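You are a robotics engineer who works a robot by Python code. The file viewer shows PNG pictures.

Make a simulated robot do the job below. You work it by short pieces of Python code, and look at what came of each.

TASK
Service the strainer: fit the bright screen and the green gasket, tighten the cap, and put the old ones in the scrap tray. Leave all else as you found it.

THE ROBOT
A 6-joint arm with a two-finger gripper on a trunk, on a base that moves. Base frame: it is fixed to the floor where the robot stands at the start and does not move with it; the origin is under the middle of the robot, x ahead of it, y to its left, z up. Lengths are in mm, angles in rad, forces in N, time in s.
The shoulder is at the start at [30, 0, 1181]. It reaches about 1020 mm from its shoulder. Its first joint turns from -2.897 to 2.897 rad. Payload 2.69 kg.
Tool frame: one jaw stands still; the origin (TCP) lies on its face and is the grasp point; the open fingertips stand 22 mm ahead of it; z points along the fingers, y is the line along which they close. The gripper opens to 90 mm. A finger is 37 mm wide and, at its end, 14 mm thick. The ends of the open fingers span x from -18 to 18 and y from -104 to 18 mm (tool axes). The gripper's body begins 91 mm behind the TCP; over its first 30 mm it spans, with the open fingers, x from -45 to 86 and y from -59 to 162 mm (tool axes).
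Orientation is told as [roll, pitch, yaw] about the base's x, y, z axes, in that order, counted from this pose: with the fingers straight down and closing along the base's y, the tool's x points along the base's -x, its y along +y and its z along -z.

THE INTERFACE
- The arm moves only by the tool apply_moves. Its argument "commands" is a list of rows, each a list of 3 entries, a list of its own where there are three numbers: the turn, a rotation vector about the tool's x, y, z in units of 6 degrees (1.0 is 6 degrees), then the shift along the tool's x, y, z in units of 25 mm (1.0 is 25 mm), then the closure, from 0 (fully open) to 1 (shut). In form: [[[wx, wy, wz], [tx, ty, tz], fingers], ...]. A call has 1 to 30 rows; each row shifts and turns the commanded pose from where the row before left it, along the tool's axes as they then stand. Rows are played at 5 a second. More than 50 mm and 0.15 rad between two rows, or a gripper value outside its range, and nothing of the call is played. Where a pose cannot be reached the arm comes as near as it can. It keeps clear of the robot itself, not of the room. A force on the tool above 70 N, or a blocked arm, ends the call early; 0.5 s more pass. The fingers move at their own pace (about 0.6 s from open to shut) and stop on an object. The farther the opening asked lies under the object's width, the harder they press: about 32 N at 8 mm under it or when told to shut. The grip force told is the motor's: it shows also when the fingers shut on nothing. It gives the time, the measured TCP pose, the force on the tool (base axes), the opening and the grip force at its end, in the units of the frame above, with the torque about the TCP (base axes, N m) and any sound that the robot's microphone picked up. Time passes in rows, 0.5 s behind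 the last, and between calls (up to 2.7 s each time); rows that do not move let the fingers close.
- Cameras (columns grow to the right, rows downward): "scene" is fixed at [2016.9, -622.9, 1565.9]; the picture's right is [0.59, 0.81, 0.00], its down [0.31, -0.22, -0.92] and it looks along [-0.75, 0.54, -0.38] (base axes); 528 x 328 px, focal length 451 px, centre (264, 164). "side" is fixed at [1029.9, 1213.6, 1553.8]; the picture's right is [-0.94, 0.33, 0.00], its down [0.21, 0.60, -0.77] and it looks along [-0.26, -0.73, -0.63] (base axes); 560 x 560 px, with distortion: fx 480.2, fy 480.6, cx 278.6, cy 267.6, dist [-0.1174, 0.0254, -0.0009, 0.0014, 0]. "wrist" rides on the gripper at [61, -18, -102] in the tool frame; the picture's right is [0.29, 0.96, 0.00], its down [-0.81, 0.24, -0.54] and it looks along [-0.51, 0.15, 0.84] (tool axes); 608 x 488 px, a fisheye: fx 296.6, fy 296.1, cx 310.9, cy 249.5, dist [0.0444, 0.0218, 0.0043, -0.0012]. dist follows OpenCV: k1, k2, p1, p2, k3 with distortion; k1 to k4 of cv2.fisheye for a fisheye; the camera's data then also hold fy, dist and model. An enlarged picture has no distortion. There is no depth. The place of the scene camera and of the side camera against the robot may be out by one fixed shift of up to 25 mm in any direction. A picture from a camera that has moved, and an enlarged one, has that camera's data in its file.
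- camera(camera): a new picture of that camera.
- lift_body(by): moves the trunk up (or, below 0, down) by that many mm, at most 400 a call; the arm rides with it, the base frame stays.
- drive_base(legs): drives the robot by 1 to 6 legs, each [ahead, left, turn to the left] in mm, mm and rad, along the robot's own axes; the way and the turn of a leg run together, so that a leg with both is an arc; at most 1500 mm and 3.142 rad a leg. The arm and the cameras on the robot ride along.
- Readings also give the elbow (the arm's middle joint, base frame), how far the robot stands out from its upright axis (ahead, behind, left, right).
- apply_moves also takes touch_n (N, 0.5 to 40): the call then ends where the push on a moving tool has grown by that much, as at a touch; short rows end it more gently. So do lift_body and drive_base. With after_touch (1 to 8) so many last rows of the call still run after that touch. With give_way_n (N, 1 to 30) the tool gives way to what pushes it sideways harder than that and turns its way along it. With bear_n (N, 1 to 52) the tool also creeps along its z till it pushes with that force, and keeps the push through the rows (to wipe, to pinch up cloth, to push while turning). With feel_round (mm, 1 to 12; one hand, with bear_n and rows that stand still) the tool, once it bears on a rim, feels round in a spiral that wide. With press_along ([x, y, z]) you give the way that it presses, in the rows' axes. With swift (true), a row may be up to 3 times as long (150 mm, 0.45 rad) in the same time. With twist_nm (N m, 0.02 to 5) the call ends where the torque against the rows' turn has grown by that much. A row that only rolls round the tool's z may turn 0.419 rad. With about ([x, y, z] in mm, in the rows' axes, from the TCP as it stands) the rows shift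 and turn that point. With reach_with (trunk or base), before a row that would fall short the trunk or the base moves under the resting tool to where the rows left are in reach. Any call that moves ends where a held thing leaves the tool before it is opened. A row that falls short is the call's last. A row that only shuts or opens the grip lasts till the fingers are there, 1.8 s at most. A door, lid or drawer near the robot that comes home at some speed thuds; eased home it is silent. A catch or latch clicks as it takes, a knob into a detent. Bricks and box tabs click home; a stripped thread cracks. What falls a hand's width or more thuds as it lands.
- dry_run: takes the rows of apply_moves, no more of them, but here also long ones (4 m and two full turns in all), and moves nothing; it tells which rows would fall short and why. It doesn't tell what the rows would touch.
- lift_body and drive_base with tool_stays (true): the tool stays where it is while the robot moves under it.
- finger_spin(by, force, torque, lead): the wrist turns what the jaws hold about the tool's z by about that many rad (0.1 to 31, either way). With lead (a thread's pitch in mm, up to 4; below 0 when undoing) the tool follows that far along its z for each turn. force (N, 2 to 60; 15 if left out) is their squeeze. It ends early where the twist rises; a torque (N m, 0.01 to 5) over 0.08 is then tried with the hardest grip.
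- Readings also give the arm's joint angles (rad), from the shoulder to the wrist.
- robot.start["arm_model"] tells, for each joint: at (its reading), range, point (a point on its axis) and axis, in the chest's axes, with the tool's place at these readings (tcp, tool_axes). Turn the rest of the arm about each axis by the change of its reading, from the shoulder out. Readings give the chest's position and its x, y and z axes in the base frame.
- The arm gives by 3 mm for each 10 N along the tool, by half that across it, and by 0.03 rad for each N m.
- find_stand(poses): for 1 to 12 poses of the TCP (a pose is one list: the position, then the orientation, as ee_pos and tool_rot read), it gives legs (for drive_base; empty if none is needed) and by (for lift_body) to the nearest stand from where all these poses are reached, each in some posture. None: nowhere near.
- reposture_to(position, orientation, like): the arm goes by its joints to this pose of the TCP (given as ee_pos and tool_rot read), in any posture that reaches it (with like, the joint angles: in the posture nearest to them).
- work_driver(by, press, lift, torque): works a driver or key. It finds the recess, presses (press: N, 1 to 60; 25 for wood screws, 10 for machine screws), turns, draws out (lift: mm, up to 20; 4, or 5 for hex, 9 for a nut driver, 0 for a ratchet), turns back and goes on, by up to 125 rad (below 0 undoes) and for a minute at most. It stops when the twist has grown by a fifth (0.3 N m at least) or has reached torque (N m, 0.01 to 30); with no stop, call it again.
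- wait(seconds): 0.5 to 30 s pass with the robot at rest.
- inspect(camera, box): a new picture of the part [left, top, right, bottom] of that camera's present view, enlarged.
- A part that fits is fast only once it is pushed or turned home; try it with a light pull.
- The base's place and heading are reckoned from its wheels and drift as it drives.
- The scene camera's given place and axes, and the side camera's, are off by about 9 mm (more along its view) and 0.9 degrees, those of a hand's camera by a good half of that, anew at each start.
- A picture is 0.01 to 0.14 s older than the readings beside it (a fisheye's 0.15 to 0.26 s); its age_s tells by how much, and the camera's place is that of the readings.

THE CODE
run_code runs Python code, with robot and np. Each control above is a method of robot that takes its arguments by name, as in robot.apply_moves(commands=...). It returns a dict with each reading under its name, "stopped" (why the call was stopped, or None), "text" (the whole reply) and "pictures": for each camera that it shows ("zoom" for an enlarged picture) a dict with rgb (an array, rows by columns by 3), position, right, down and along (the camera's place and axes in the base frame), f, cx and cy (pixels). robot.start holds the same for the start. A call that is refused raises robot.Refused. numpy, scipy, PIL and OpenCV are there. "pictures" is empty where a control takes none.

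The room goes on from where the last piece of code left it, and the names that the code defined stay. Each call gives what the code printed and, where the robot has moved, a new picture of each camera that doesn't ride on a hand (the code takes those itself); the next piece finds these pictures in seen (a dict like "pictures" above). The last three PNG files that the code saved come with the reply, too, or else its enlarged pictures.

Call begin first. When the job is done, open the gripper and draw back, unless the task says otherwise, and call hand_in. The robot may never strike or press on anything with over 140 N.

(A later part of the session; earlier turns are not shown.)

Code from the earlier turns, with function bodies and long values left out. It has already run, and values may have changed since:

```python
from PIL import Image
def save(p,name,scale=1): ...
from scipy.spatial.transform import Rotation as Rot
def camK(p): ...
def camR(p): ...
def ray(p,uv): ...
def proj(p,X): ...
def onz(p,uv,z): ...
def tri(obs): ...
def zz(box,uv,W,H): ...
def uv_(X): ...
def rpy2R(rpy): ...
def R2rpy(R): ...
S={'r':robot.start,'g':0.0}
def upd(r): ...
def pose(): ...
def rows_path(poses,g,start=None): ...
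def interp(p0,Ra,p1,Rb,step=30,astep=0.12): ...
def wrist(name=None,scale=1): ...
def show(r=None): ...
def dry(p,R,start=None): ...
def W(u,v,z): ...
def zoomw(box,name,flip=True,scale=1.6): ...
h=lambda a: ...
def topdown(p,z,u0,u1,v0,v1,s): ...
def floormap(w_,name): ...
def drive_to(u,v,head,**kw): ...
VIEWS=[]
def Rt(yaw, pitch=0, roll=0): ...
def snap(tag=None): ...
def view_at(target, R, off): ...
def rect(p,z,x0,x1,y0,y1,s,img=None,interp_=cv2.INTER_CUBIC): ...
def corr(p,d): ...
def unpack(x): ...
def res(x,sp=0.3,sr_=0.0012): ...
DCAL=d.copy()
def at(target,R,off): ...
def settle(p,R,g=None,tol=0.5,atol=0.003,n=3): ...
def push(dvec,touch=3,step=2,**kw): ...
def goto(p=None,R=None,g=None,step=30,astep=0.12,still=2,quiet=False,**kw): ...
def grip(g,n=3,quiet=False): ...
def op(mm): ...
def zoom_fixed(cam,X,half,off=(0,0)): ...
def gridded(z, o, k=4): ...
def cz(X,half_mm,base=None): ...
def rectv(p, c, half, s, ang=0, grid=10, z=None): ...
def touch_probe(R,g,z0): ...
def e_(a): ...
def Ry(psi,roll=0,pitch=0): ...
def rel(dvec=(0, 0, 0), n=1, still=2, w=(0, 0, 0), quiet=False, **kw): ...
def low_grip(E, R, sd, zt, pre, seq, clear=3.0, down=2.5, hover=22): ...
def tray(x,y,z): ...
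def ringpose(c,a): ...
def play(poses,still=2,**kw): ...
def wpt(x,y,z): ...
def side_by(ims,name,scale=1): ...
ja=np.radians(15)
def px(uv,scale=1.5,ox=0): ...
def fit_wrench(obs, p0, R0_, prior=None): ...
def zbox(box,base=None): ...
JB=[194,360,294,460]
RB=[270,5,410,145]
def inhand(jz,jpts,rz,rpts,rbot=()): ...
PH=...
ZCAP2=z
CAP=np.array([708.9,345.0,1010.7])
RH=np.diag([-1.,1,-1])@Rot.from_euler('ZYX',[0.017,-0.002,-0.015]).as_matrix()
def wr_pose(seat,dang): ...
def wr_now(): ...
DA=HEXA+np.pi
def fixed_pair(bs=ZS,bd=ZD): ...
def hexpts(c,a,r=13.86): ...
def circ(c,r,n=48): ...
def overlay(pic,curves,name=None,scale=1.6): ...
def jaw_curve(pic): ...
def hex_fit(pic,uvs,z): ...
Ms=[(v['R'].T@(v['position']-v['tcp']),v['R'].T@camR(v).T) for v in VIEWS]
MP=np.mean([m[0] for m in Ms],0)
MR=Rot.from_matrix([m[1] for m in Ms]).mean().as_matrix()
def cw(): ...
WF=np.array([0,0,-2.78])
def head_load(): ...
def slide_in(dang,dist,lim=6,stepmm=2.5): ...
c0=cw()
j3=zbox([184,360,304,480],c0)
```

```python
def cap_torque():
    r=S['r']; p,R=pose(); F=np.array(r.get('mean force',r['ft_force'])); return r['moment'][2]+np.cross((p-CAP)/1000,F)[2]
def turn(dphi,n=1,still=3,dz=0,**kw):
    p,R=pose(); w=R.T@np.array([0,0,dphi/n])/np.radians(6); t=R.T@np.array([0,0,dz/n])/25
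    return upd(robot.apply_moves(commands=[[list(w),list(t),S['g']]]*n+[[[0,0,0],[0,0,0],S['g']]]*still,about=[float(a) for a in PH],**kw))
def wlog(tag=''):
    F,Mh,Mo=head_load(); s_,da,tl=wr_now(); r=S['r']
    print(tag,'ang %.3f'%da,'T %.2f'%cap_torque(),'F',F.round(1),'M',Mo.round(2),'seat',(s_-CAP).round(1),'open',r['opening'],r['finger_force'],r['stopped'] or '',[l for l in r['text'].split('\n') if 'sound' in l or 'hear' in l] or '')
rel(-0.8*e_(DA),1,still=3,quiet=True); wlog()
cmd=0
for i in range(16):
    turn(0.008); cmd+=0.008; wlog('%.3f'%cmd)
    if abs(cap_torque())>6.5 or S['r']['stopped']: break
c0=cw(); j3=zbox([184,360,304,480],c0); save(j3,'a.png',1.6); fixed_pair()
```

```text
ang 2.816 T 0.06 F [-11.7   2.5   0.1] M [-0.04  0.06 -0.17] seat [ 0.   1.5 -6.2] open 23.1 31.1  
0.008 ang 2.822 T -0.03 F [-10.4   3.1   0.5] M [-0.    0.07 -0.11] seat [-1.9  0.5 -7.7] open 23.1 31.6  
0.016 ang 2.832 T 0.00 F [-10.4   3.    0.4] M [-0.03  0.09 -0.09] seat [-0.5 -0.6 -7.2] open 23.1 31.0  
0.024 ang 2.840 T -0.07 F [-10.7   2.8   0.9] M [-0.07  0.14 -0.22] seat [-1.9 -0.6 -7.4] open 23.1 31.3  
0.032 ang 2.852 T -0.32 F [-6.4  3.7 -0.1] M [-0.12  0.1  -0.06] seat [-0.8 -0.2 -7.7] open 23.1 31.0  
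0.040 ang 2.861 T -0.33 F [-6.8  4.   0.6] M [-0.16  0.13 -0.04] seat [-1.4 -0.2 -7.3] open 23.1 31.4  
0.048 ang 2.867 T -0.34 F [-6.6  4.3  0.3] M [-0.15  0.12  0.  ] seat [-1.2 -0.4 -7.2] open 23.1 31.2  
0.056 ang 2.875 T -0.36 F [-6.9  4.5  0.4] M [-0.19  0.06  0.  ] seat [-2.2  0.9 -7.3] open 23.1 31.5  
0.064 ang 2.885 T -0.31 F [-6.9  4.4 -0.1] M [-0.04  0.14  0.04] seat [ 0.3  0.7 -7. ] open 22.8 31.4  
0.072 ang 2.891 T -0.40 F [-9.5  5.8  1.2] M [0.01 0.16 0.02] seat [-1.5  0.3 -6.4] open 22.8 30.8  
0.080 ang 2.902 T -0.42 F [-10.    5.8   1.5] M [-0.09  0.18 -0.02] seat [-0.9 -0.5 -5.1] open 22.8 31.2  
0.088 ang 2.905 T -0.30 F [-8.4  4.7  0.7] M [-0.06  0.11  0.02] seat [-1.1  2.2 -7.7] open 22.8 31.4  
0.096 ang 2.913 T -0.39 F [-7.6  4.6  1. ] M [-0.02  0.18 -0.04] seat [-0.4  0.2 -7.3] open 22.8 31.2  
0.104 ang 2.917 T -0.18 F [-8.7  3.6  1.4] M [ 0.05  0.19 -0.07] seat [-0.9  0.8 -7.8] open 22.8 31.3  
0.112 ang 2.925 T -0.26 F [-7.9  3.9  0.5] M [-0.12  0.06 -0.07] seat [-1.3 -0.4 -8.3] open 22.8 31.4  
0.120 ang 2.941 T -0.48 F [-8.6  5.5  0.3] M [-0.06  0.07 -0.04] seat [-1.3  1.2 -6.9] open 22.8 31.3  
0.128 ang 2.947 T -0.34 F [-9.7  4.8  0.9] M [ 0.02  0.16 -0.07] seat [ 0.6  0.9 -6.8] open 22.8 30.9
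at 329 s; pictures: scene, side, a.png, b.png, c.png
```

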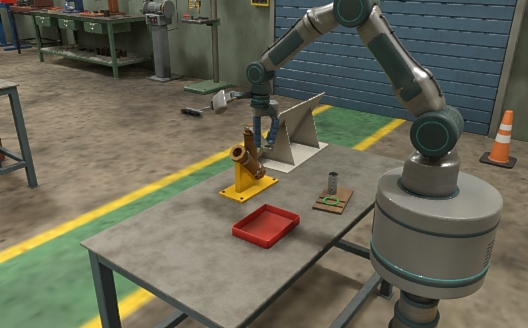

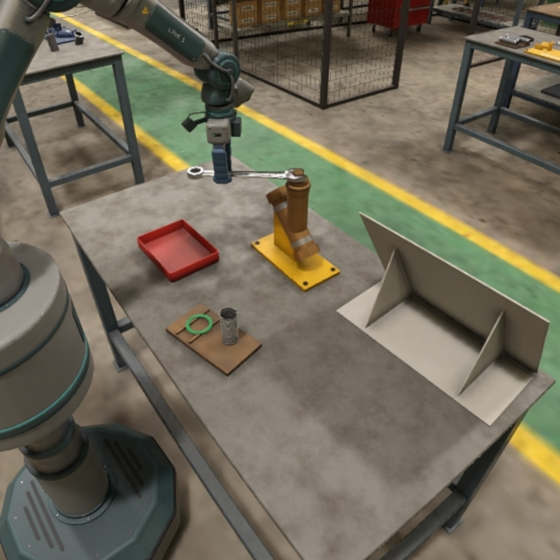

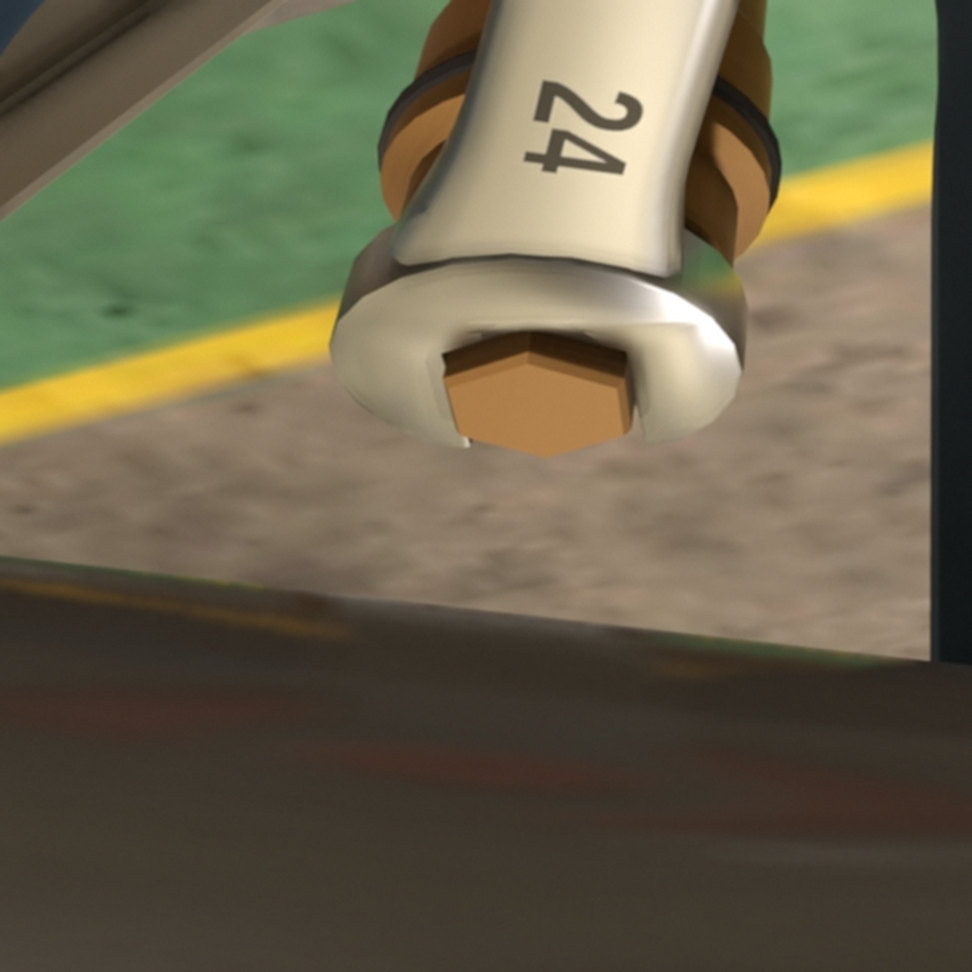

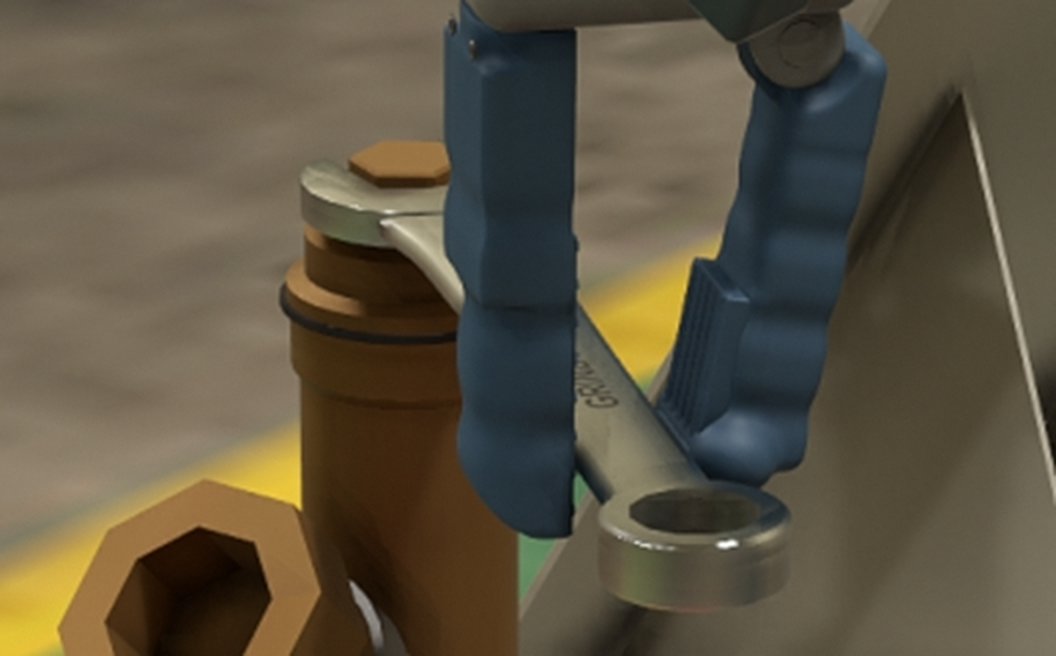

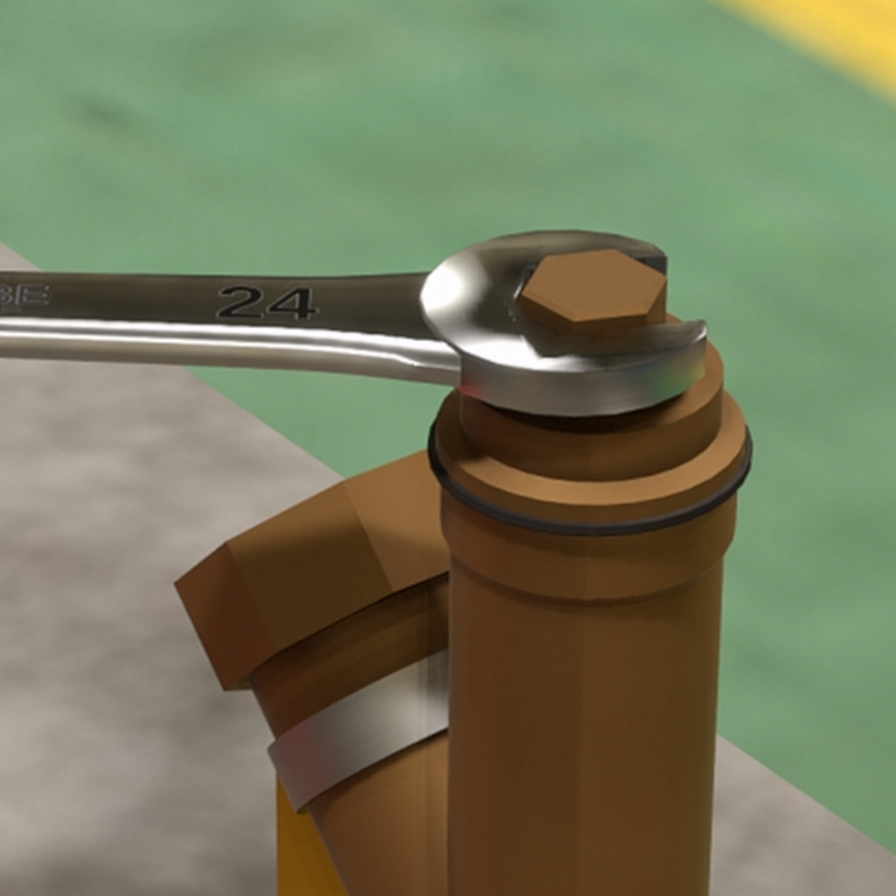

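```python
def relax(target=-3):
    F,Mh,Mo=head_load(); s_,da,_=wr_now(); hd=da-ja
    r=S['r']; Fw=np.array(r['mean force'])-WF; fr=Fw@e_(hd)
    dv=np.clip((fr-target)*0.12,-1,1)*e_(hd)+[0,0,np.clip(Fw[2]*0.4,-0.5,0.7)]
    rel(dv,1,still=2,quiet=True)
relax()
for i in range(14):
    turn(0.05,3); cmd+=0.05; wlog('%.3f'%cmd)
    if abs(cap_torque())>3 or S['r']['stopped']: break
    relax()
c0=cw(); j3=zbox([184,360,304,480],c0); save(j3,'a.png',1.6); fixed_pair()
```

```text
0.178 ang 2.998 T -0.31 F [-3.9  3.8 -0.8] M [-0.07 -0.    0.1 ] seat [-0.5  0.8 -6.6] open 22.8 31.7  
0.228 ang 3.049 T -0.37 F [-5.2  3.8  0.1] M [-0.09  0.01 -0.02] seat [-0.8 -0.1 -6.7] open 23.1 31.1  
0.278 ang 3.099 T -0.25 F [-3.3  2.8  1. ] M [-0.02  0.14  0.03] seat [-1.6 -0.1 -5. ] open 23.1 31.1  
0.328 ang 3.153 T -0.29 F [-5.2  4.3  0.2] M [-0.1   0.03  0.13] seat [-1.4 -0.2 -6.9] open 23.1 31.3  
0.378 ang 3.202 T -0.33 F [-5.1  4.2  0.2] M [-0.05  0.02  0.07] seat [-1.1 -1.1 -7.8] open 23.1 31.1  
0.428 ang 3.247 T -0.19 F [-2.5  2.5 -0.2] M [ 0.03 -0.07  0.09] seat [-0.1  0.5 -6.4] open 23.1 31.1  
0.478 ang 3.299 T -0.10 F [ 0.1  1.7 -0.3] M [-0.03 -0.04  0.19] seat [-1.7  1.1 -6. ] open 23.1 31.7  
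0.528 ang 3.358 T -0.19 F [ 1.4  2.1 -0.5] M [0.04 0.02 0.24] seat [-0.2 -0.1 -5.7] open 23.1 31.7  
0.578 ang 3.402 T -0.13 F [-2.1  2.8  0.3] M [-0.09  0.01  0.22] seat [-0.2 -0.3 -6.8] open 23.1 32.1  
0.628 ang 3.452 T -0.06 F [-5.3  3.4  1.6] M [-0.04  0.21  0.21] seat [-0.4 -0.1 -4.6] open 23.1 31.7  
0.678 ang 3.502 T -0.20 F [-2.6  3.1  0.5] M [-0.02  0.11  0.18] seat [ 0.1  0.3 -5.2] open 23.1 30.9  
0.728 ang 3.554 T -0.13 F [-0.9  2.5 -0.1] M [-0.03  0.06  0.23] seat [-0.2 -0.1 -5.1] open 23.1 31.6  
0.778 ang 3.603 T -0.11 F [-0.4  2.4  0.8] M [0.   0.19 0.27] seat [-0.6  0.7 -4.2] open 23.1 31.5  
0.828 ang 3.653 T -0.07 F [-2.1  2.6  0.9] M [0.02 0.21 0.25] seat [-0.9  0.9 -4.4] open 23.1 32.2
at 358 s; pictures: scene, side, a.png, b.png, c.png
```

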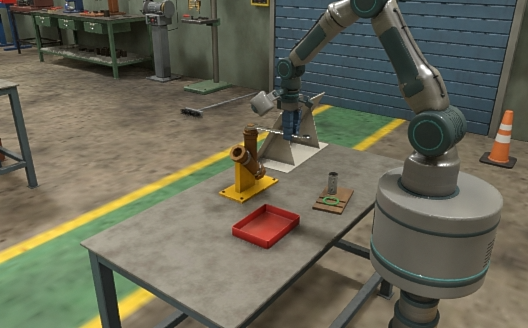

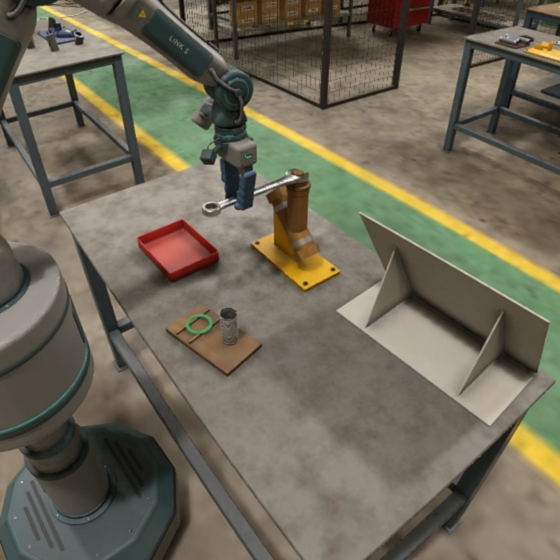

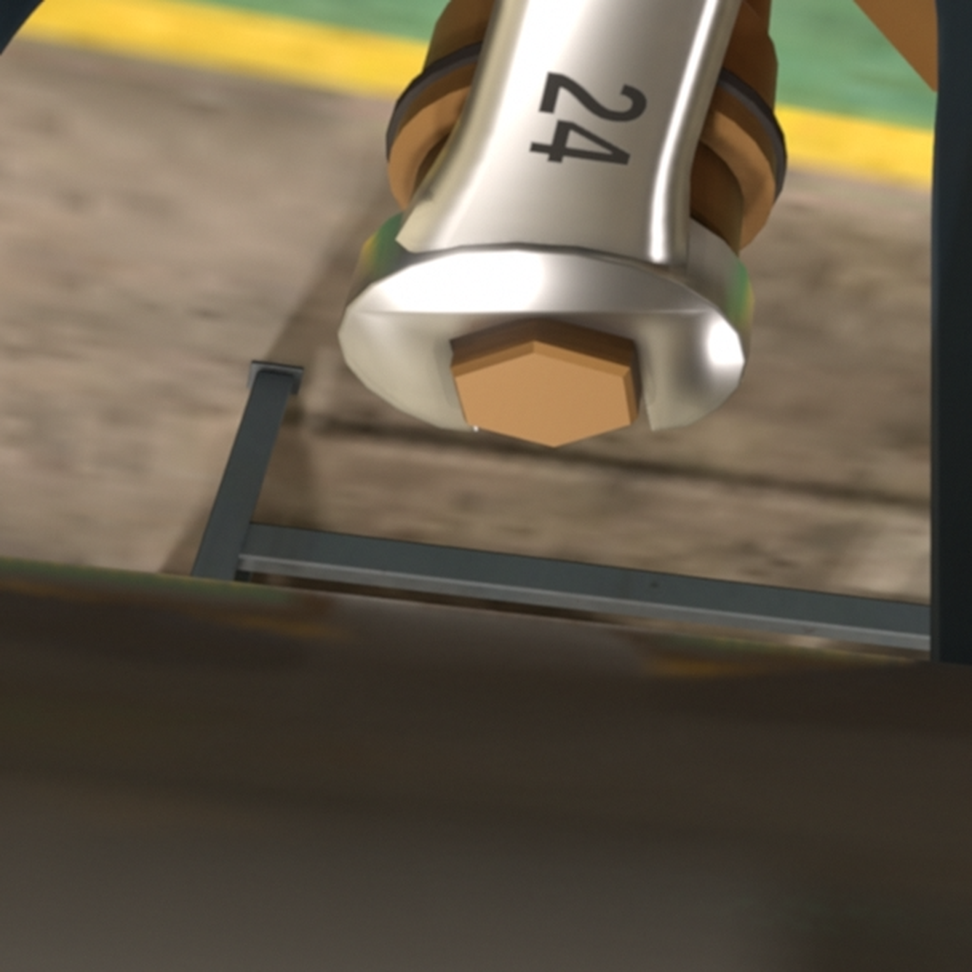

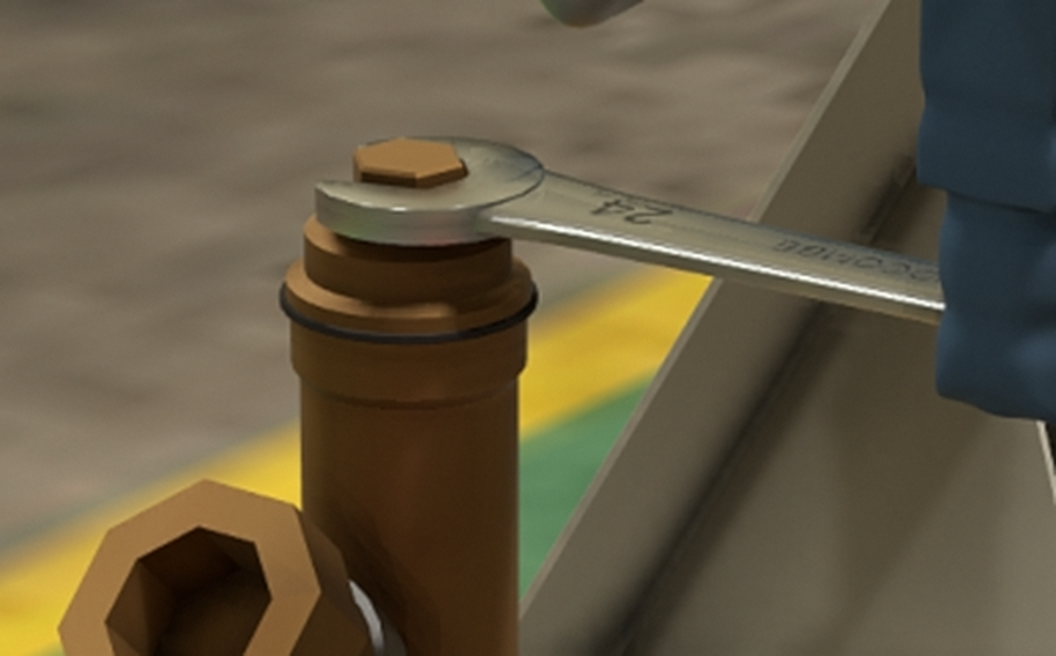

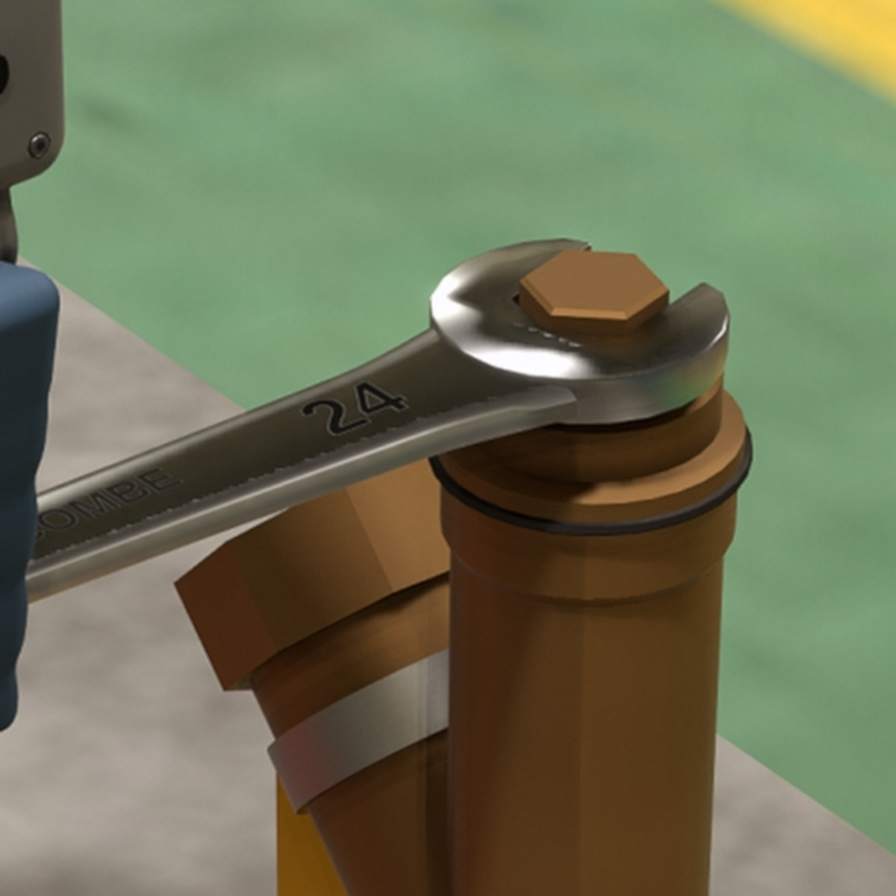

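```python
for i in range(40):
    a=wr_now()[1]; st=-0.06 if a>2.92 else -0.012
    turn(st,3 if st<-0.03 else 1); wlog()
    if abs(cap_torque())>0.8 or S['r']['stopped'] or wr_now()[1]<2.60: break
    if i%2==0:
        Fw=np.array(S['r']['mean force'])-WF; hd=wr_now()[1]-ja; rel(np.clip((Fw@e_(hd)+3)*0.12,-1,1)*e_(hd),1,still=1,quiet=True)
c0=cw(); j3=zbox([184,360,304,480],c0); save(j3,'a.png',1.6); fixed_pair()
```

```text
 ang 3.589 T 0.03 F [-2.1  1.4  0.6] M [0.03 0.08 0.15] seat [-0.2  0.1 -5.3] open 23.1 31.7  
 ang 3.534 T 0.26 F [-2.1  0.2  0.6] M [0.15 0.15 0.18] seat [-2.1  0.8 -3.6] open 23.1 31.2  
 ang 3.468 T 0.11 F [-5.9  2.2  0.1] M [0.09 0.08 0.15] seat [-0.4  1.7 -4. ] open 23.1 31.4  
 ang 3.410 T 0.20 F [-5.2  1.4  1. ] M [0.21 0.16 0.15] seat [ 0.5  0.8 -4.2] open 23.1 31.8  
 ang 3.352 T 0.26 F [-1.7  0.   0. ] M [0.16 0.05 0.17] seat [-0.2  1.3 -3.8] open 23.1 30.6  
 ang 3.285 T 0.31 F [-7.   0.7  0.3] M [ 0.16 -0.01  0.04] seat [-0.9  1.1 -4.7] open 23.1 30.8  
 ang 3.227 T 0.28 F [-3.9 -0.1 -0.1] M [0.16 0.02 0.05] seat [-0.1  1.3 -4.7] open 23.1 31.7  
 ang 3.170 T 0.29 F [-3.9 -0.2  0.4] M [0.19 0.06 0.05] seat [-1.   0.1 -3.8] open 23.1 31.5  
 ang 3.108 T 0.34 F [-4.4 -0.5  1.2] M [0.26 0.13 0.02] seat [-0.5  1.3 -3.9] open 23.1 32.1  
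 ang 3.043 T 0.46 F [-2.5 -2.2 -0.5] M [ 0.24 -0.11 -0.05] seat [-0.7  0.3 -4. ] open 23.1 31.6  
 ang 2.978 T 0.55 F [-2.5 -2.8  0.4] M [ 0.18  0.02 -0.05] seat [ 0.3  1.  -3.5] open 23.1 31.3  
 ang 2.917 T 0.43 F [-4.9 -2.4  0.5] M [ 0.22 -0.   -0.24] seat [-1.2  0.5 -4.4] open 23.1 31.5  
 ang 2.909 T 0.45 F [-3.7 -2.1 -0.5] M [ 0.25 -0.09 -0.11] seat [ 0.9  0.  -4.5] open 23.1 31.2  
 ang 2.900 T 0.53 F [-5.5 -1.8  0.2] M [ 0.29 -0.04 -0.07] seat [-1.3  1.  -3.9] open 23.1 30.9  
 ang 2.886 T 0.56 F [-3.7 -2.7  0.3] M [ 0.26 -0.03 -0.1 ] seat [ 1.3  0.9 -4.4] open 23.1 31.8  
 ang 2.873 T 0.52 F [-4.  -2.4 -0.4] M [ 0.26 -0.06 -0.1 ] seat [-0.2  0.9 -3.4] open 23.1 32.0  
 ang 2.861 T 0.53 F [-4.  -2.5 -0.2] M [ 0.24 -0.06 -0.11] seat [ 0.5  1.5 -4.8] open 23.1 32.4  
 ang 2.849 T 0.55 F [-5.2 -1.9  0.2] M [ 0.27 -0.07 -0.06] seat [ 0.5  1.1 -3.3] open 23.1 31.7  
 ang 2.839 T 0.51 F [-3.5 -2.3 -0.1] M [ 0.23 -0.07 -0.06] seat [-1.3  1.9 -4.7] open 23.1 31.8  
 ang 2.831 T 0.43 F [-1.9 -1.6 -0.1] M [ 0.19 -0.06  0.05] seat [ 0.6  1.6 -3.5] open 23.1 31.6  
 ang 2.820 T 0.50 F [-4.9 -1.5 -0.4] M [ 0.23 -0.14 -0.02] seat [ 0.1  1.4 -4.5] open 23.1 31.6  
 ang 2.801 T 0.56 F [-5.7 -1.5  0. ] M [ 0.27 -0.12  0.01] seat [-0.6  3.1 -4.3] open 23.1 31.5  
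 ang 2.795 T 0.57 F [-5.6 -1.7  0.6] M [ 0.22 -0.09 -0.03] seat [-0.4  0.8 -3.7] open 23.1 31.9  
 ang 2.781 T 0.57 F [-5.7 -1.3 -0.4] M [ 0.24 -0.14  0.04] seat [ 0.5  1.7 -5.1] open 23.1 31.4  
 ang 2.768 T 0.65 F [-3.7 -2.7 -0.1] M [ 0.25 -0.16  0.  ] seat [-0.5  1.5 -3.2] open 23.1 31.7  
 ang 2.756 T 0.54 F [-3.7 -2.2 -0.7] M [ 0.27 -0.19 -0.02] seat [ 0.6  2.3 -3.7] open 23.1 31.8  
 ang 2.745 T 0.76 F [-2.7 -3.3  0.3] M [ 0.34 -0.08  0.07] seat [ 1.   1.6 -2.7] open 23.1 31.2  
 ang 2.732 T 0.83 F [-4.4 -3.9  0.9] M [ 0.32 -0.03 -0.06] seat [ 0.4  1.8 -4. ] open 23.1 31.7
at 395 s; pictures: scene, side, a.png, b.png, c.png
```

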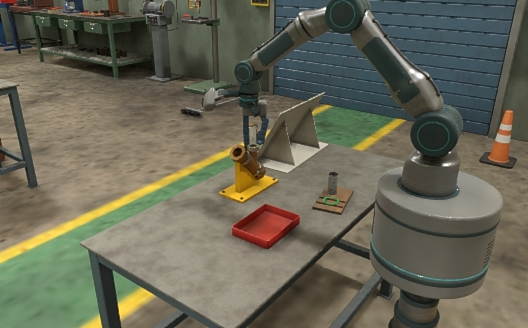

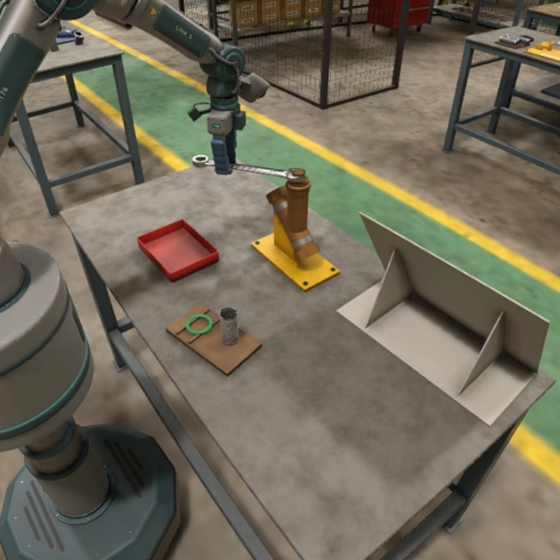

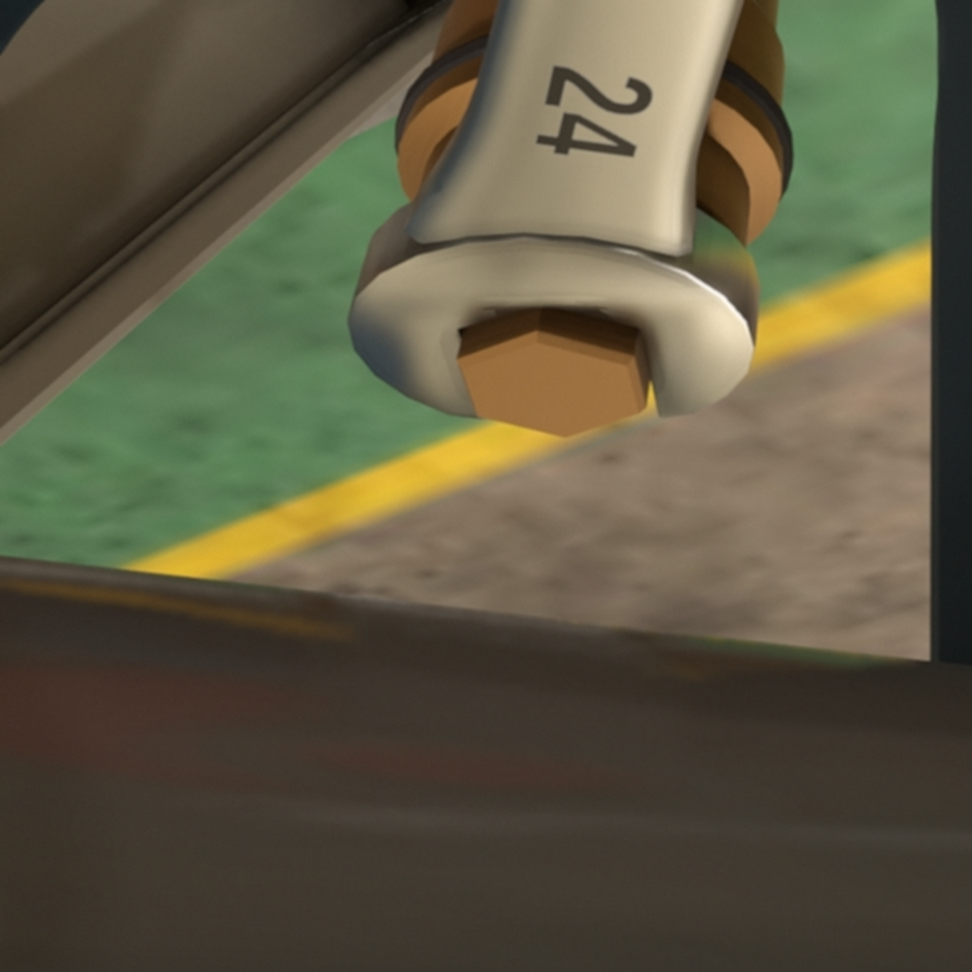

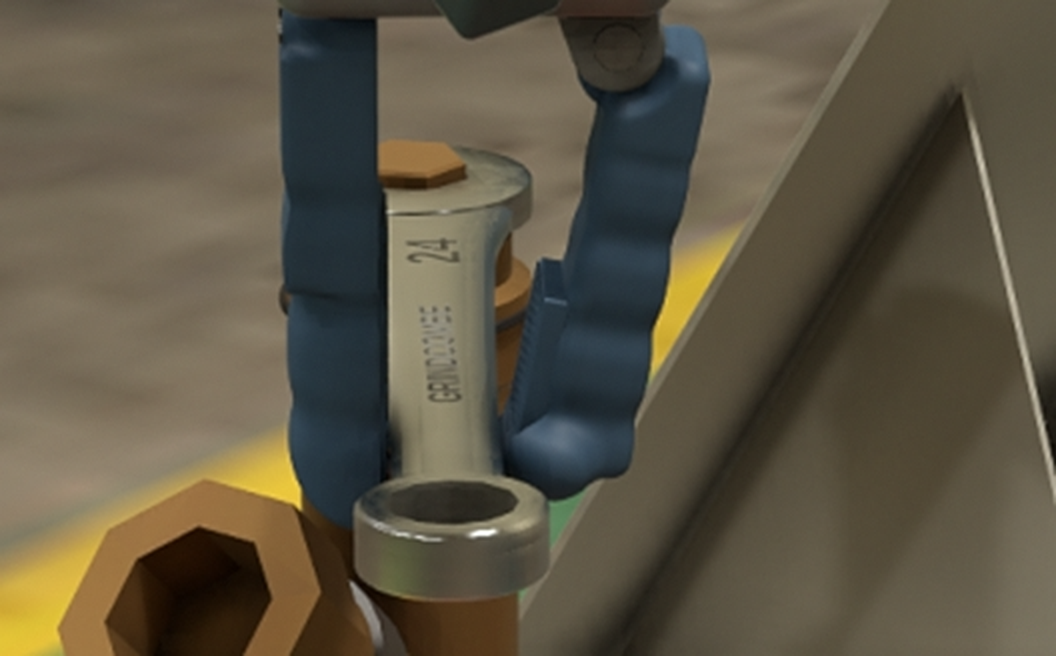

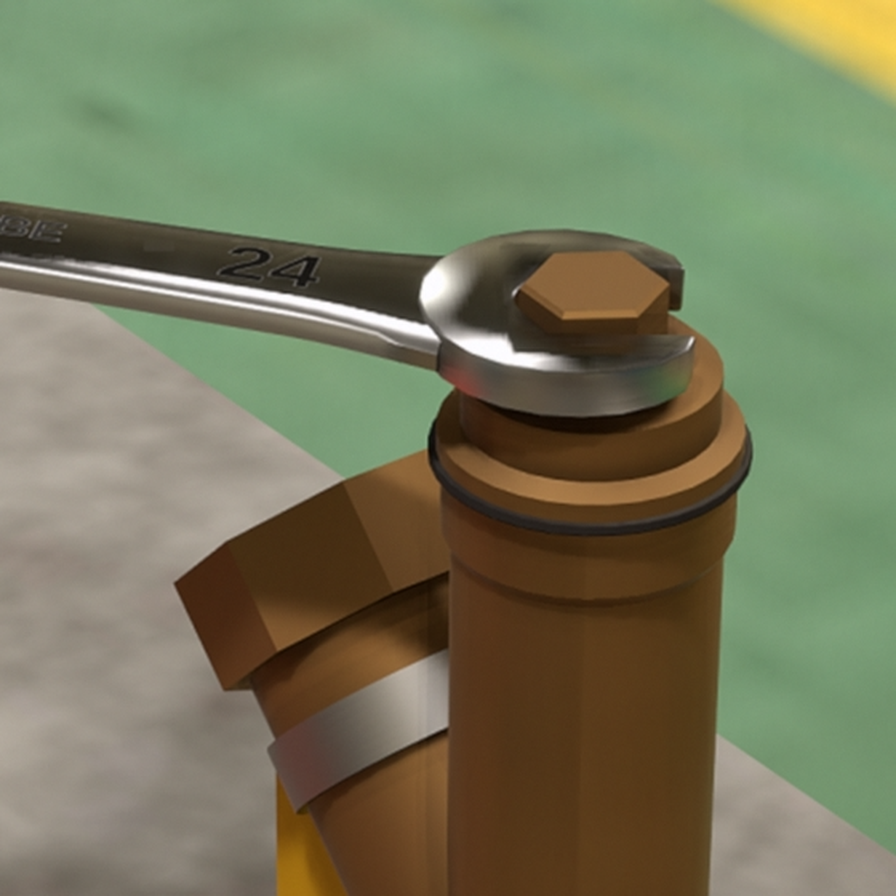

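```python
for i in range(6):
    turn(-0.008); wlog()
    if abs(cap_torque())>1.4 or S['r']['stopped']: break
ztight=robot.inspect(camera='side',box=[272,162,324,214])['pictures']['zoom']
side_by([ZCAP2,ztight],'a.png',1.4)
```

```text
ang 2.722 T 0.72 F [-5.6 -2.5  0.7] M [ 0.27 -0.03  0.  ] seat [-0.6  1.3 -4.3] open 23.1 31.0  
 ang 2.713 T 0.65 F [-6.2 -2.   1.5] M [ 0.21  0.02 -0.03] seat [-0.4  0.4 -3.8] open 23.1 32.0  
 ang 2.699 T 0.75 F [-6.6 -3.2 -0.4] M [ 0.06 -0.03 -0.15] seat [-0.2  2.2 -4.6] open 23.1 31.6  
 ang 2.693 T 0.45 F [-5.4 -1.5  0.6] M [ 0.18 -0.06 -0.1 ] seat [ 0.2  0.6 -4. ] open 23.1 31.5  
 ang 2.690 T 0.47 F [-5.4 -1.7  0.1] M [ 0.18 -0.14 -0.1 ] seat [ 1.4  2.1 -4.4] open 23.1 31.4  
 ang 2.678 T 0.77 F [-7.9 -3.  -0.1] M [ 0.14 -0.03 -0.17] seat [ 0.2  0.5 -3.7] open 23.1 31.4
at 401 s; pictures: scene, side, a.png
```

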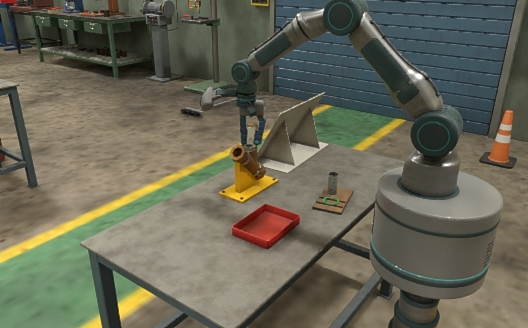

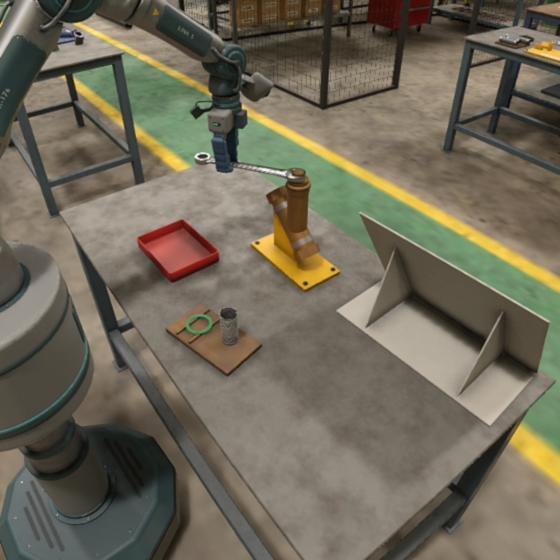

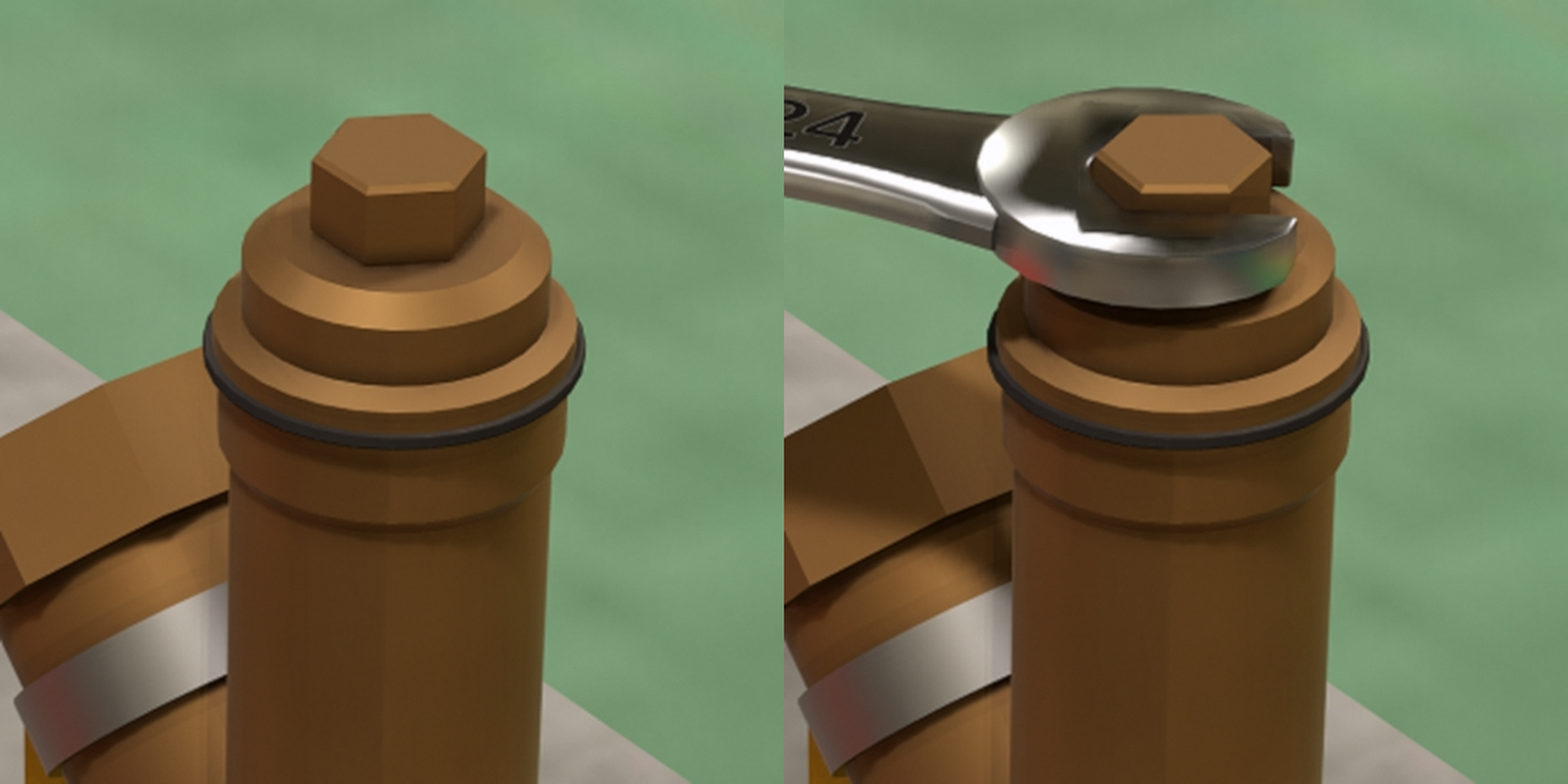

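```python
for i in range(30):
    turn(0.07,3); 
    if i%3==0: wlog()
    if abs(cap_torque())>2 or S['r']['stopped'] or wr_now()[1]>3.80: break
    Fw=np.array(S['r']['mean force'])-WF; hd=wr_now()[1]-ja; rel(np.clip((Fw@e_(hd)+3)*0.12,-1,1)*e_(hd),1,still=1,quiet=True)
turn(-0.02); wlog()
da=wr_now()[1]
for i in range(6):
    rel(-5.5*e_(da),3,still=2,quiet=True); wlog()
rel(-25*e_(da)+[0,0,10],4)
c0=cw(); j3=zbox(JB,c0); r3=zbox(RB,c0); side_by([j3,r3],'a.png'); fixed_pair()
```

```text
ang 2.746 T -0.71 F [-3.   4.2 -0.2] M [ 0.25 -0.19 -0.18] seat [-0.3  0.5 -4.2] open 23.1 31.3  
 ang 2.961 T -0.43 F [-1.1  2.5 -0.9] M [ 0.07 -0.08 -0.07] seat [-1.5  0.3 -4.3] open 23.1 31.4  
 ang 3.177 T -0.27 F [-3.4  3.8  0.3] M [0.05 0.15 0.17] seat [-0.4 -0.1 -2.9] open 23.1 31.0  
 ang 3.387 T -0.15 F [-4.   2.9  0.9] M [0.02 0.2  0.1 ] seat [-1.4 -0.2 -3.5] open 23.1 31.9  
 ang 3.603 T -0.14 F [-2.   3.6  0.9] M [-0.05  0.17  0.34] seat [-1.9 -0.4 -4.2] open 23.1 31.7  
 ang 3.814 T -0.12 F [-2.   2.5  1. ] M [-0.08  0.1   0.18] seat [-0.8  1.1 -4.2] open 23.1 32.5  
 ang 3.792 T -0.03 F [-2.1  2.   1.1] M [-0.07  0.17  0.19] seat [-1.4  0.8 -3.7] open 23.1 31.7  
 ang 3.792 T 0.06 F [-0.  1.  1.] M [-0.1   0.17  0.23] seat [ 1.9  3.1 -4. ] open 23.1 31.5  
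 ang 3.785 T -0.05 F [-0.1  0.5  1. ] M [-0.07  0.21  0.03] seat [ 7.8  7.  -3.5] open 23.1 31.0  
 ang 3.785 T 0.07 F [-0.2  0.3  1. ] M [-0.08  0.25  0.1 ] seat [10.9  9.  -4.2] open 23.1 31.5  
 ang 3.785 T -0.06 F [-0.3  0.7  0.9] M [-0.07  0.19  0.06] seat [15.9 13.8 -4.8] open 23.1 31.9  
 ang 3.784 T 0.01 F [-0.4  0.1  0.7] M [-0.05  0.18  0.  ] seat [20.1 16.9 -5.1] open 23.1 31.9  
 ang 3.784 T -0.03 F [-0.3  0.1  0.6] M [-0.07  0.06 -0.02] seat [25.2 20.2 -4.2] open 23.1 31.5  
t 439.8 pos [920.5, 436.7, 1022.9] rot [0.006, 0.005, -2.78] F [0.1, 0.1, -3.0] M [-0.01, 0.02, -0.01] open 13.7 ff 7.8 q [0.262, 0.417, 0.0, 1.969, 0.005, 0.763, -0.375]  ['mean force: [0.19, -0.14, -3.03]']
at 440 s; pictures: scene, side, a.png, b.png, c.png
```

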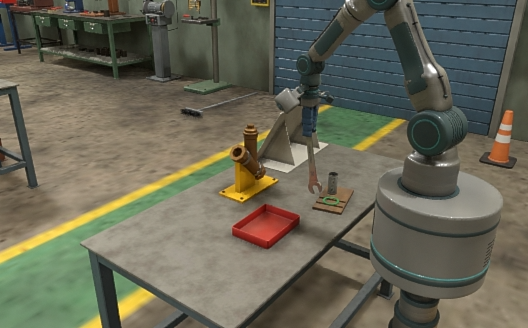

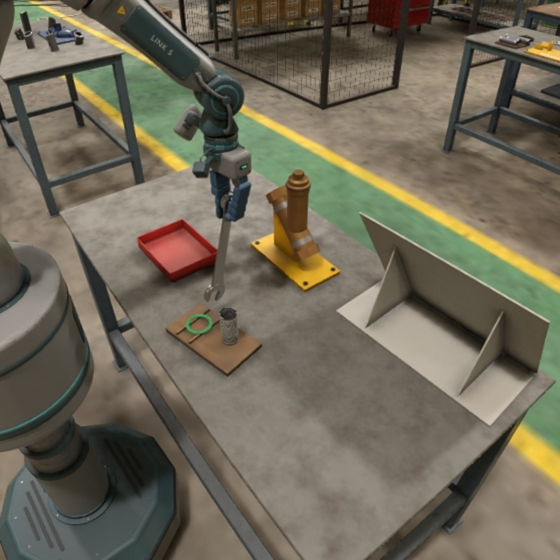

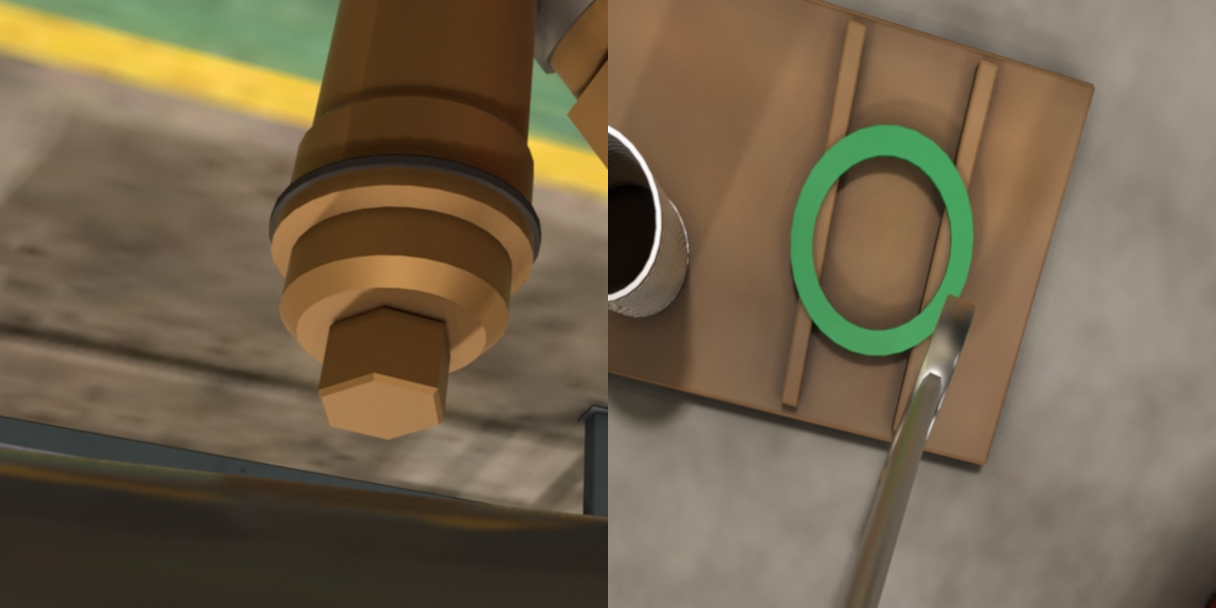

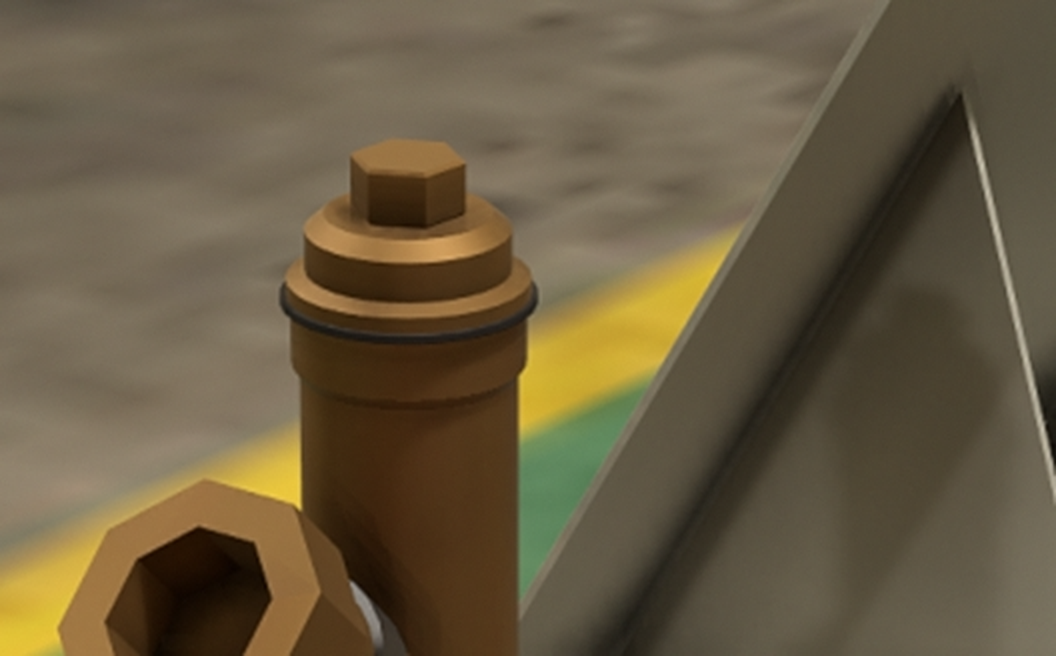

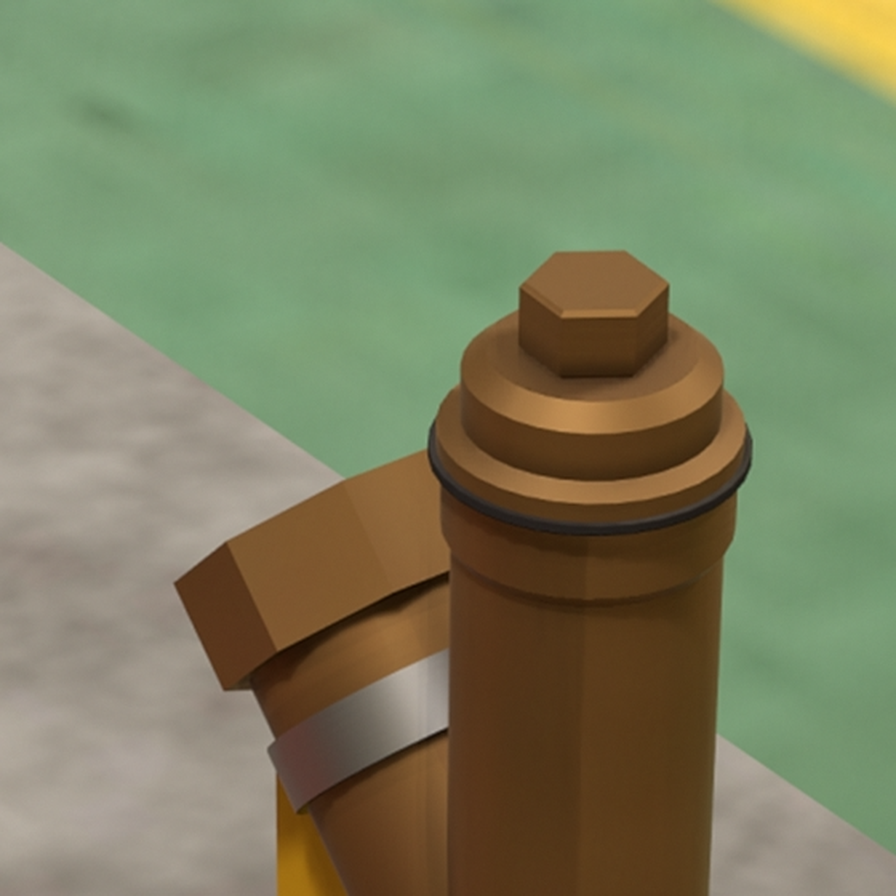

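```python
p,R=pose()
save(c0,'a.png',2)
side_by([zoom_fixed('side',p,28,off=(0,0)),zoom_fixed('side',p-[0,0,240],28,off=(0,0))],'b.png',1.3)
Image.fromarray(np.vstack([zoom_fixed('scene',p,20)['rgb'],zoom_fixed('scene',p-[0,0,240],20)['rgb']])).resize((1056,1312),Image.LANCZOS).save('c.png')
```

```text
at 440 s; pictures: a.png, b.png, c.png
```

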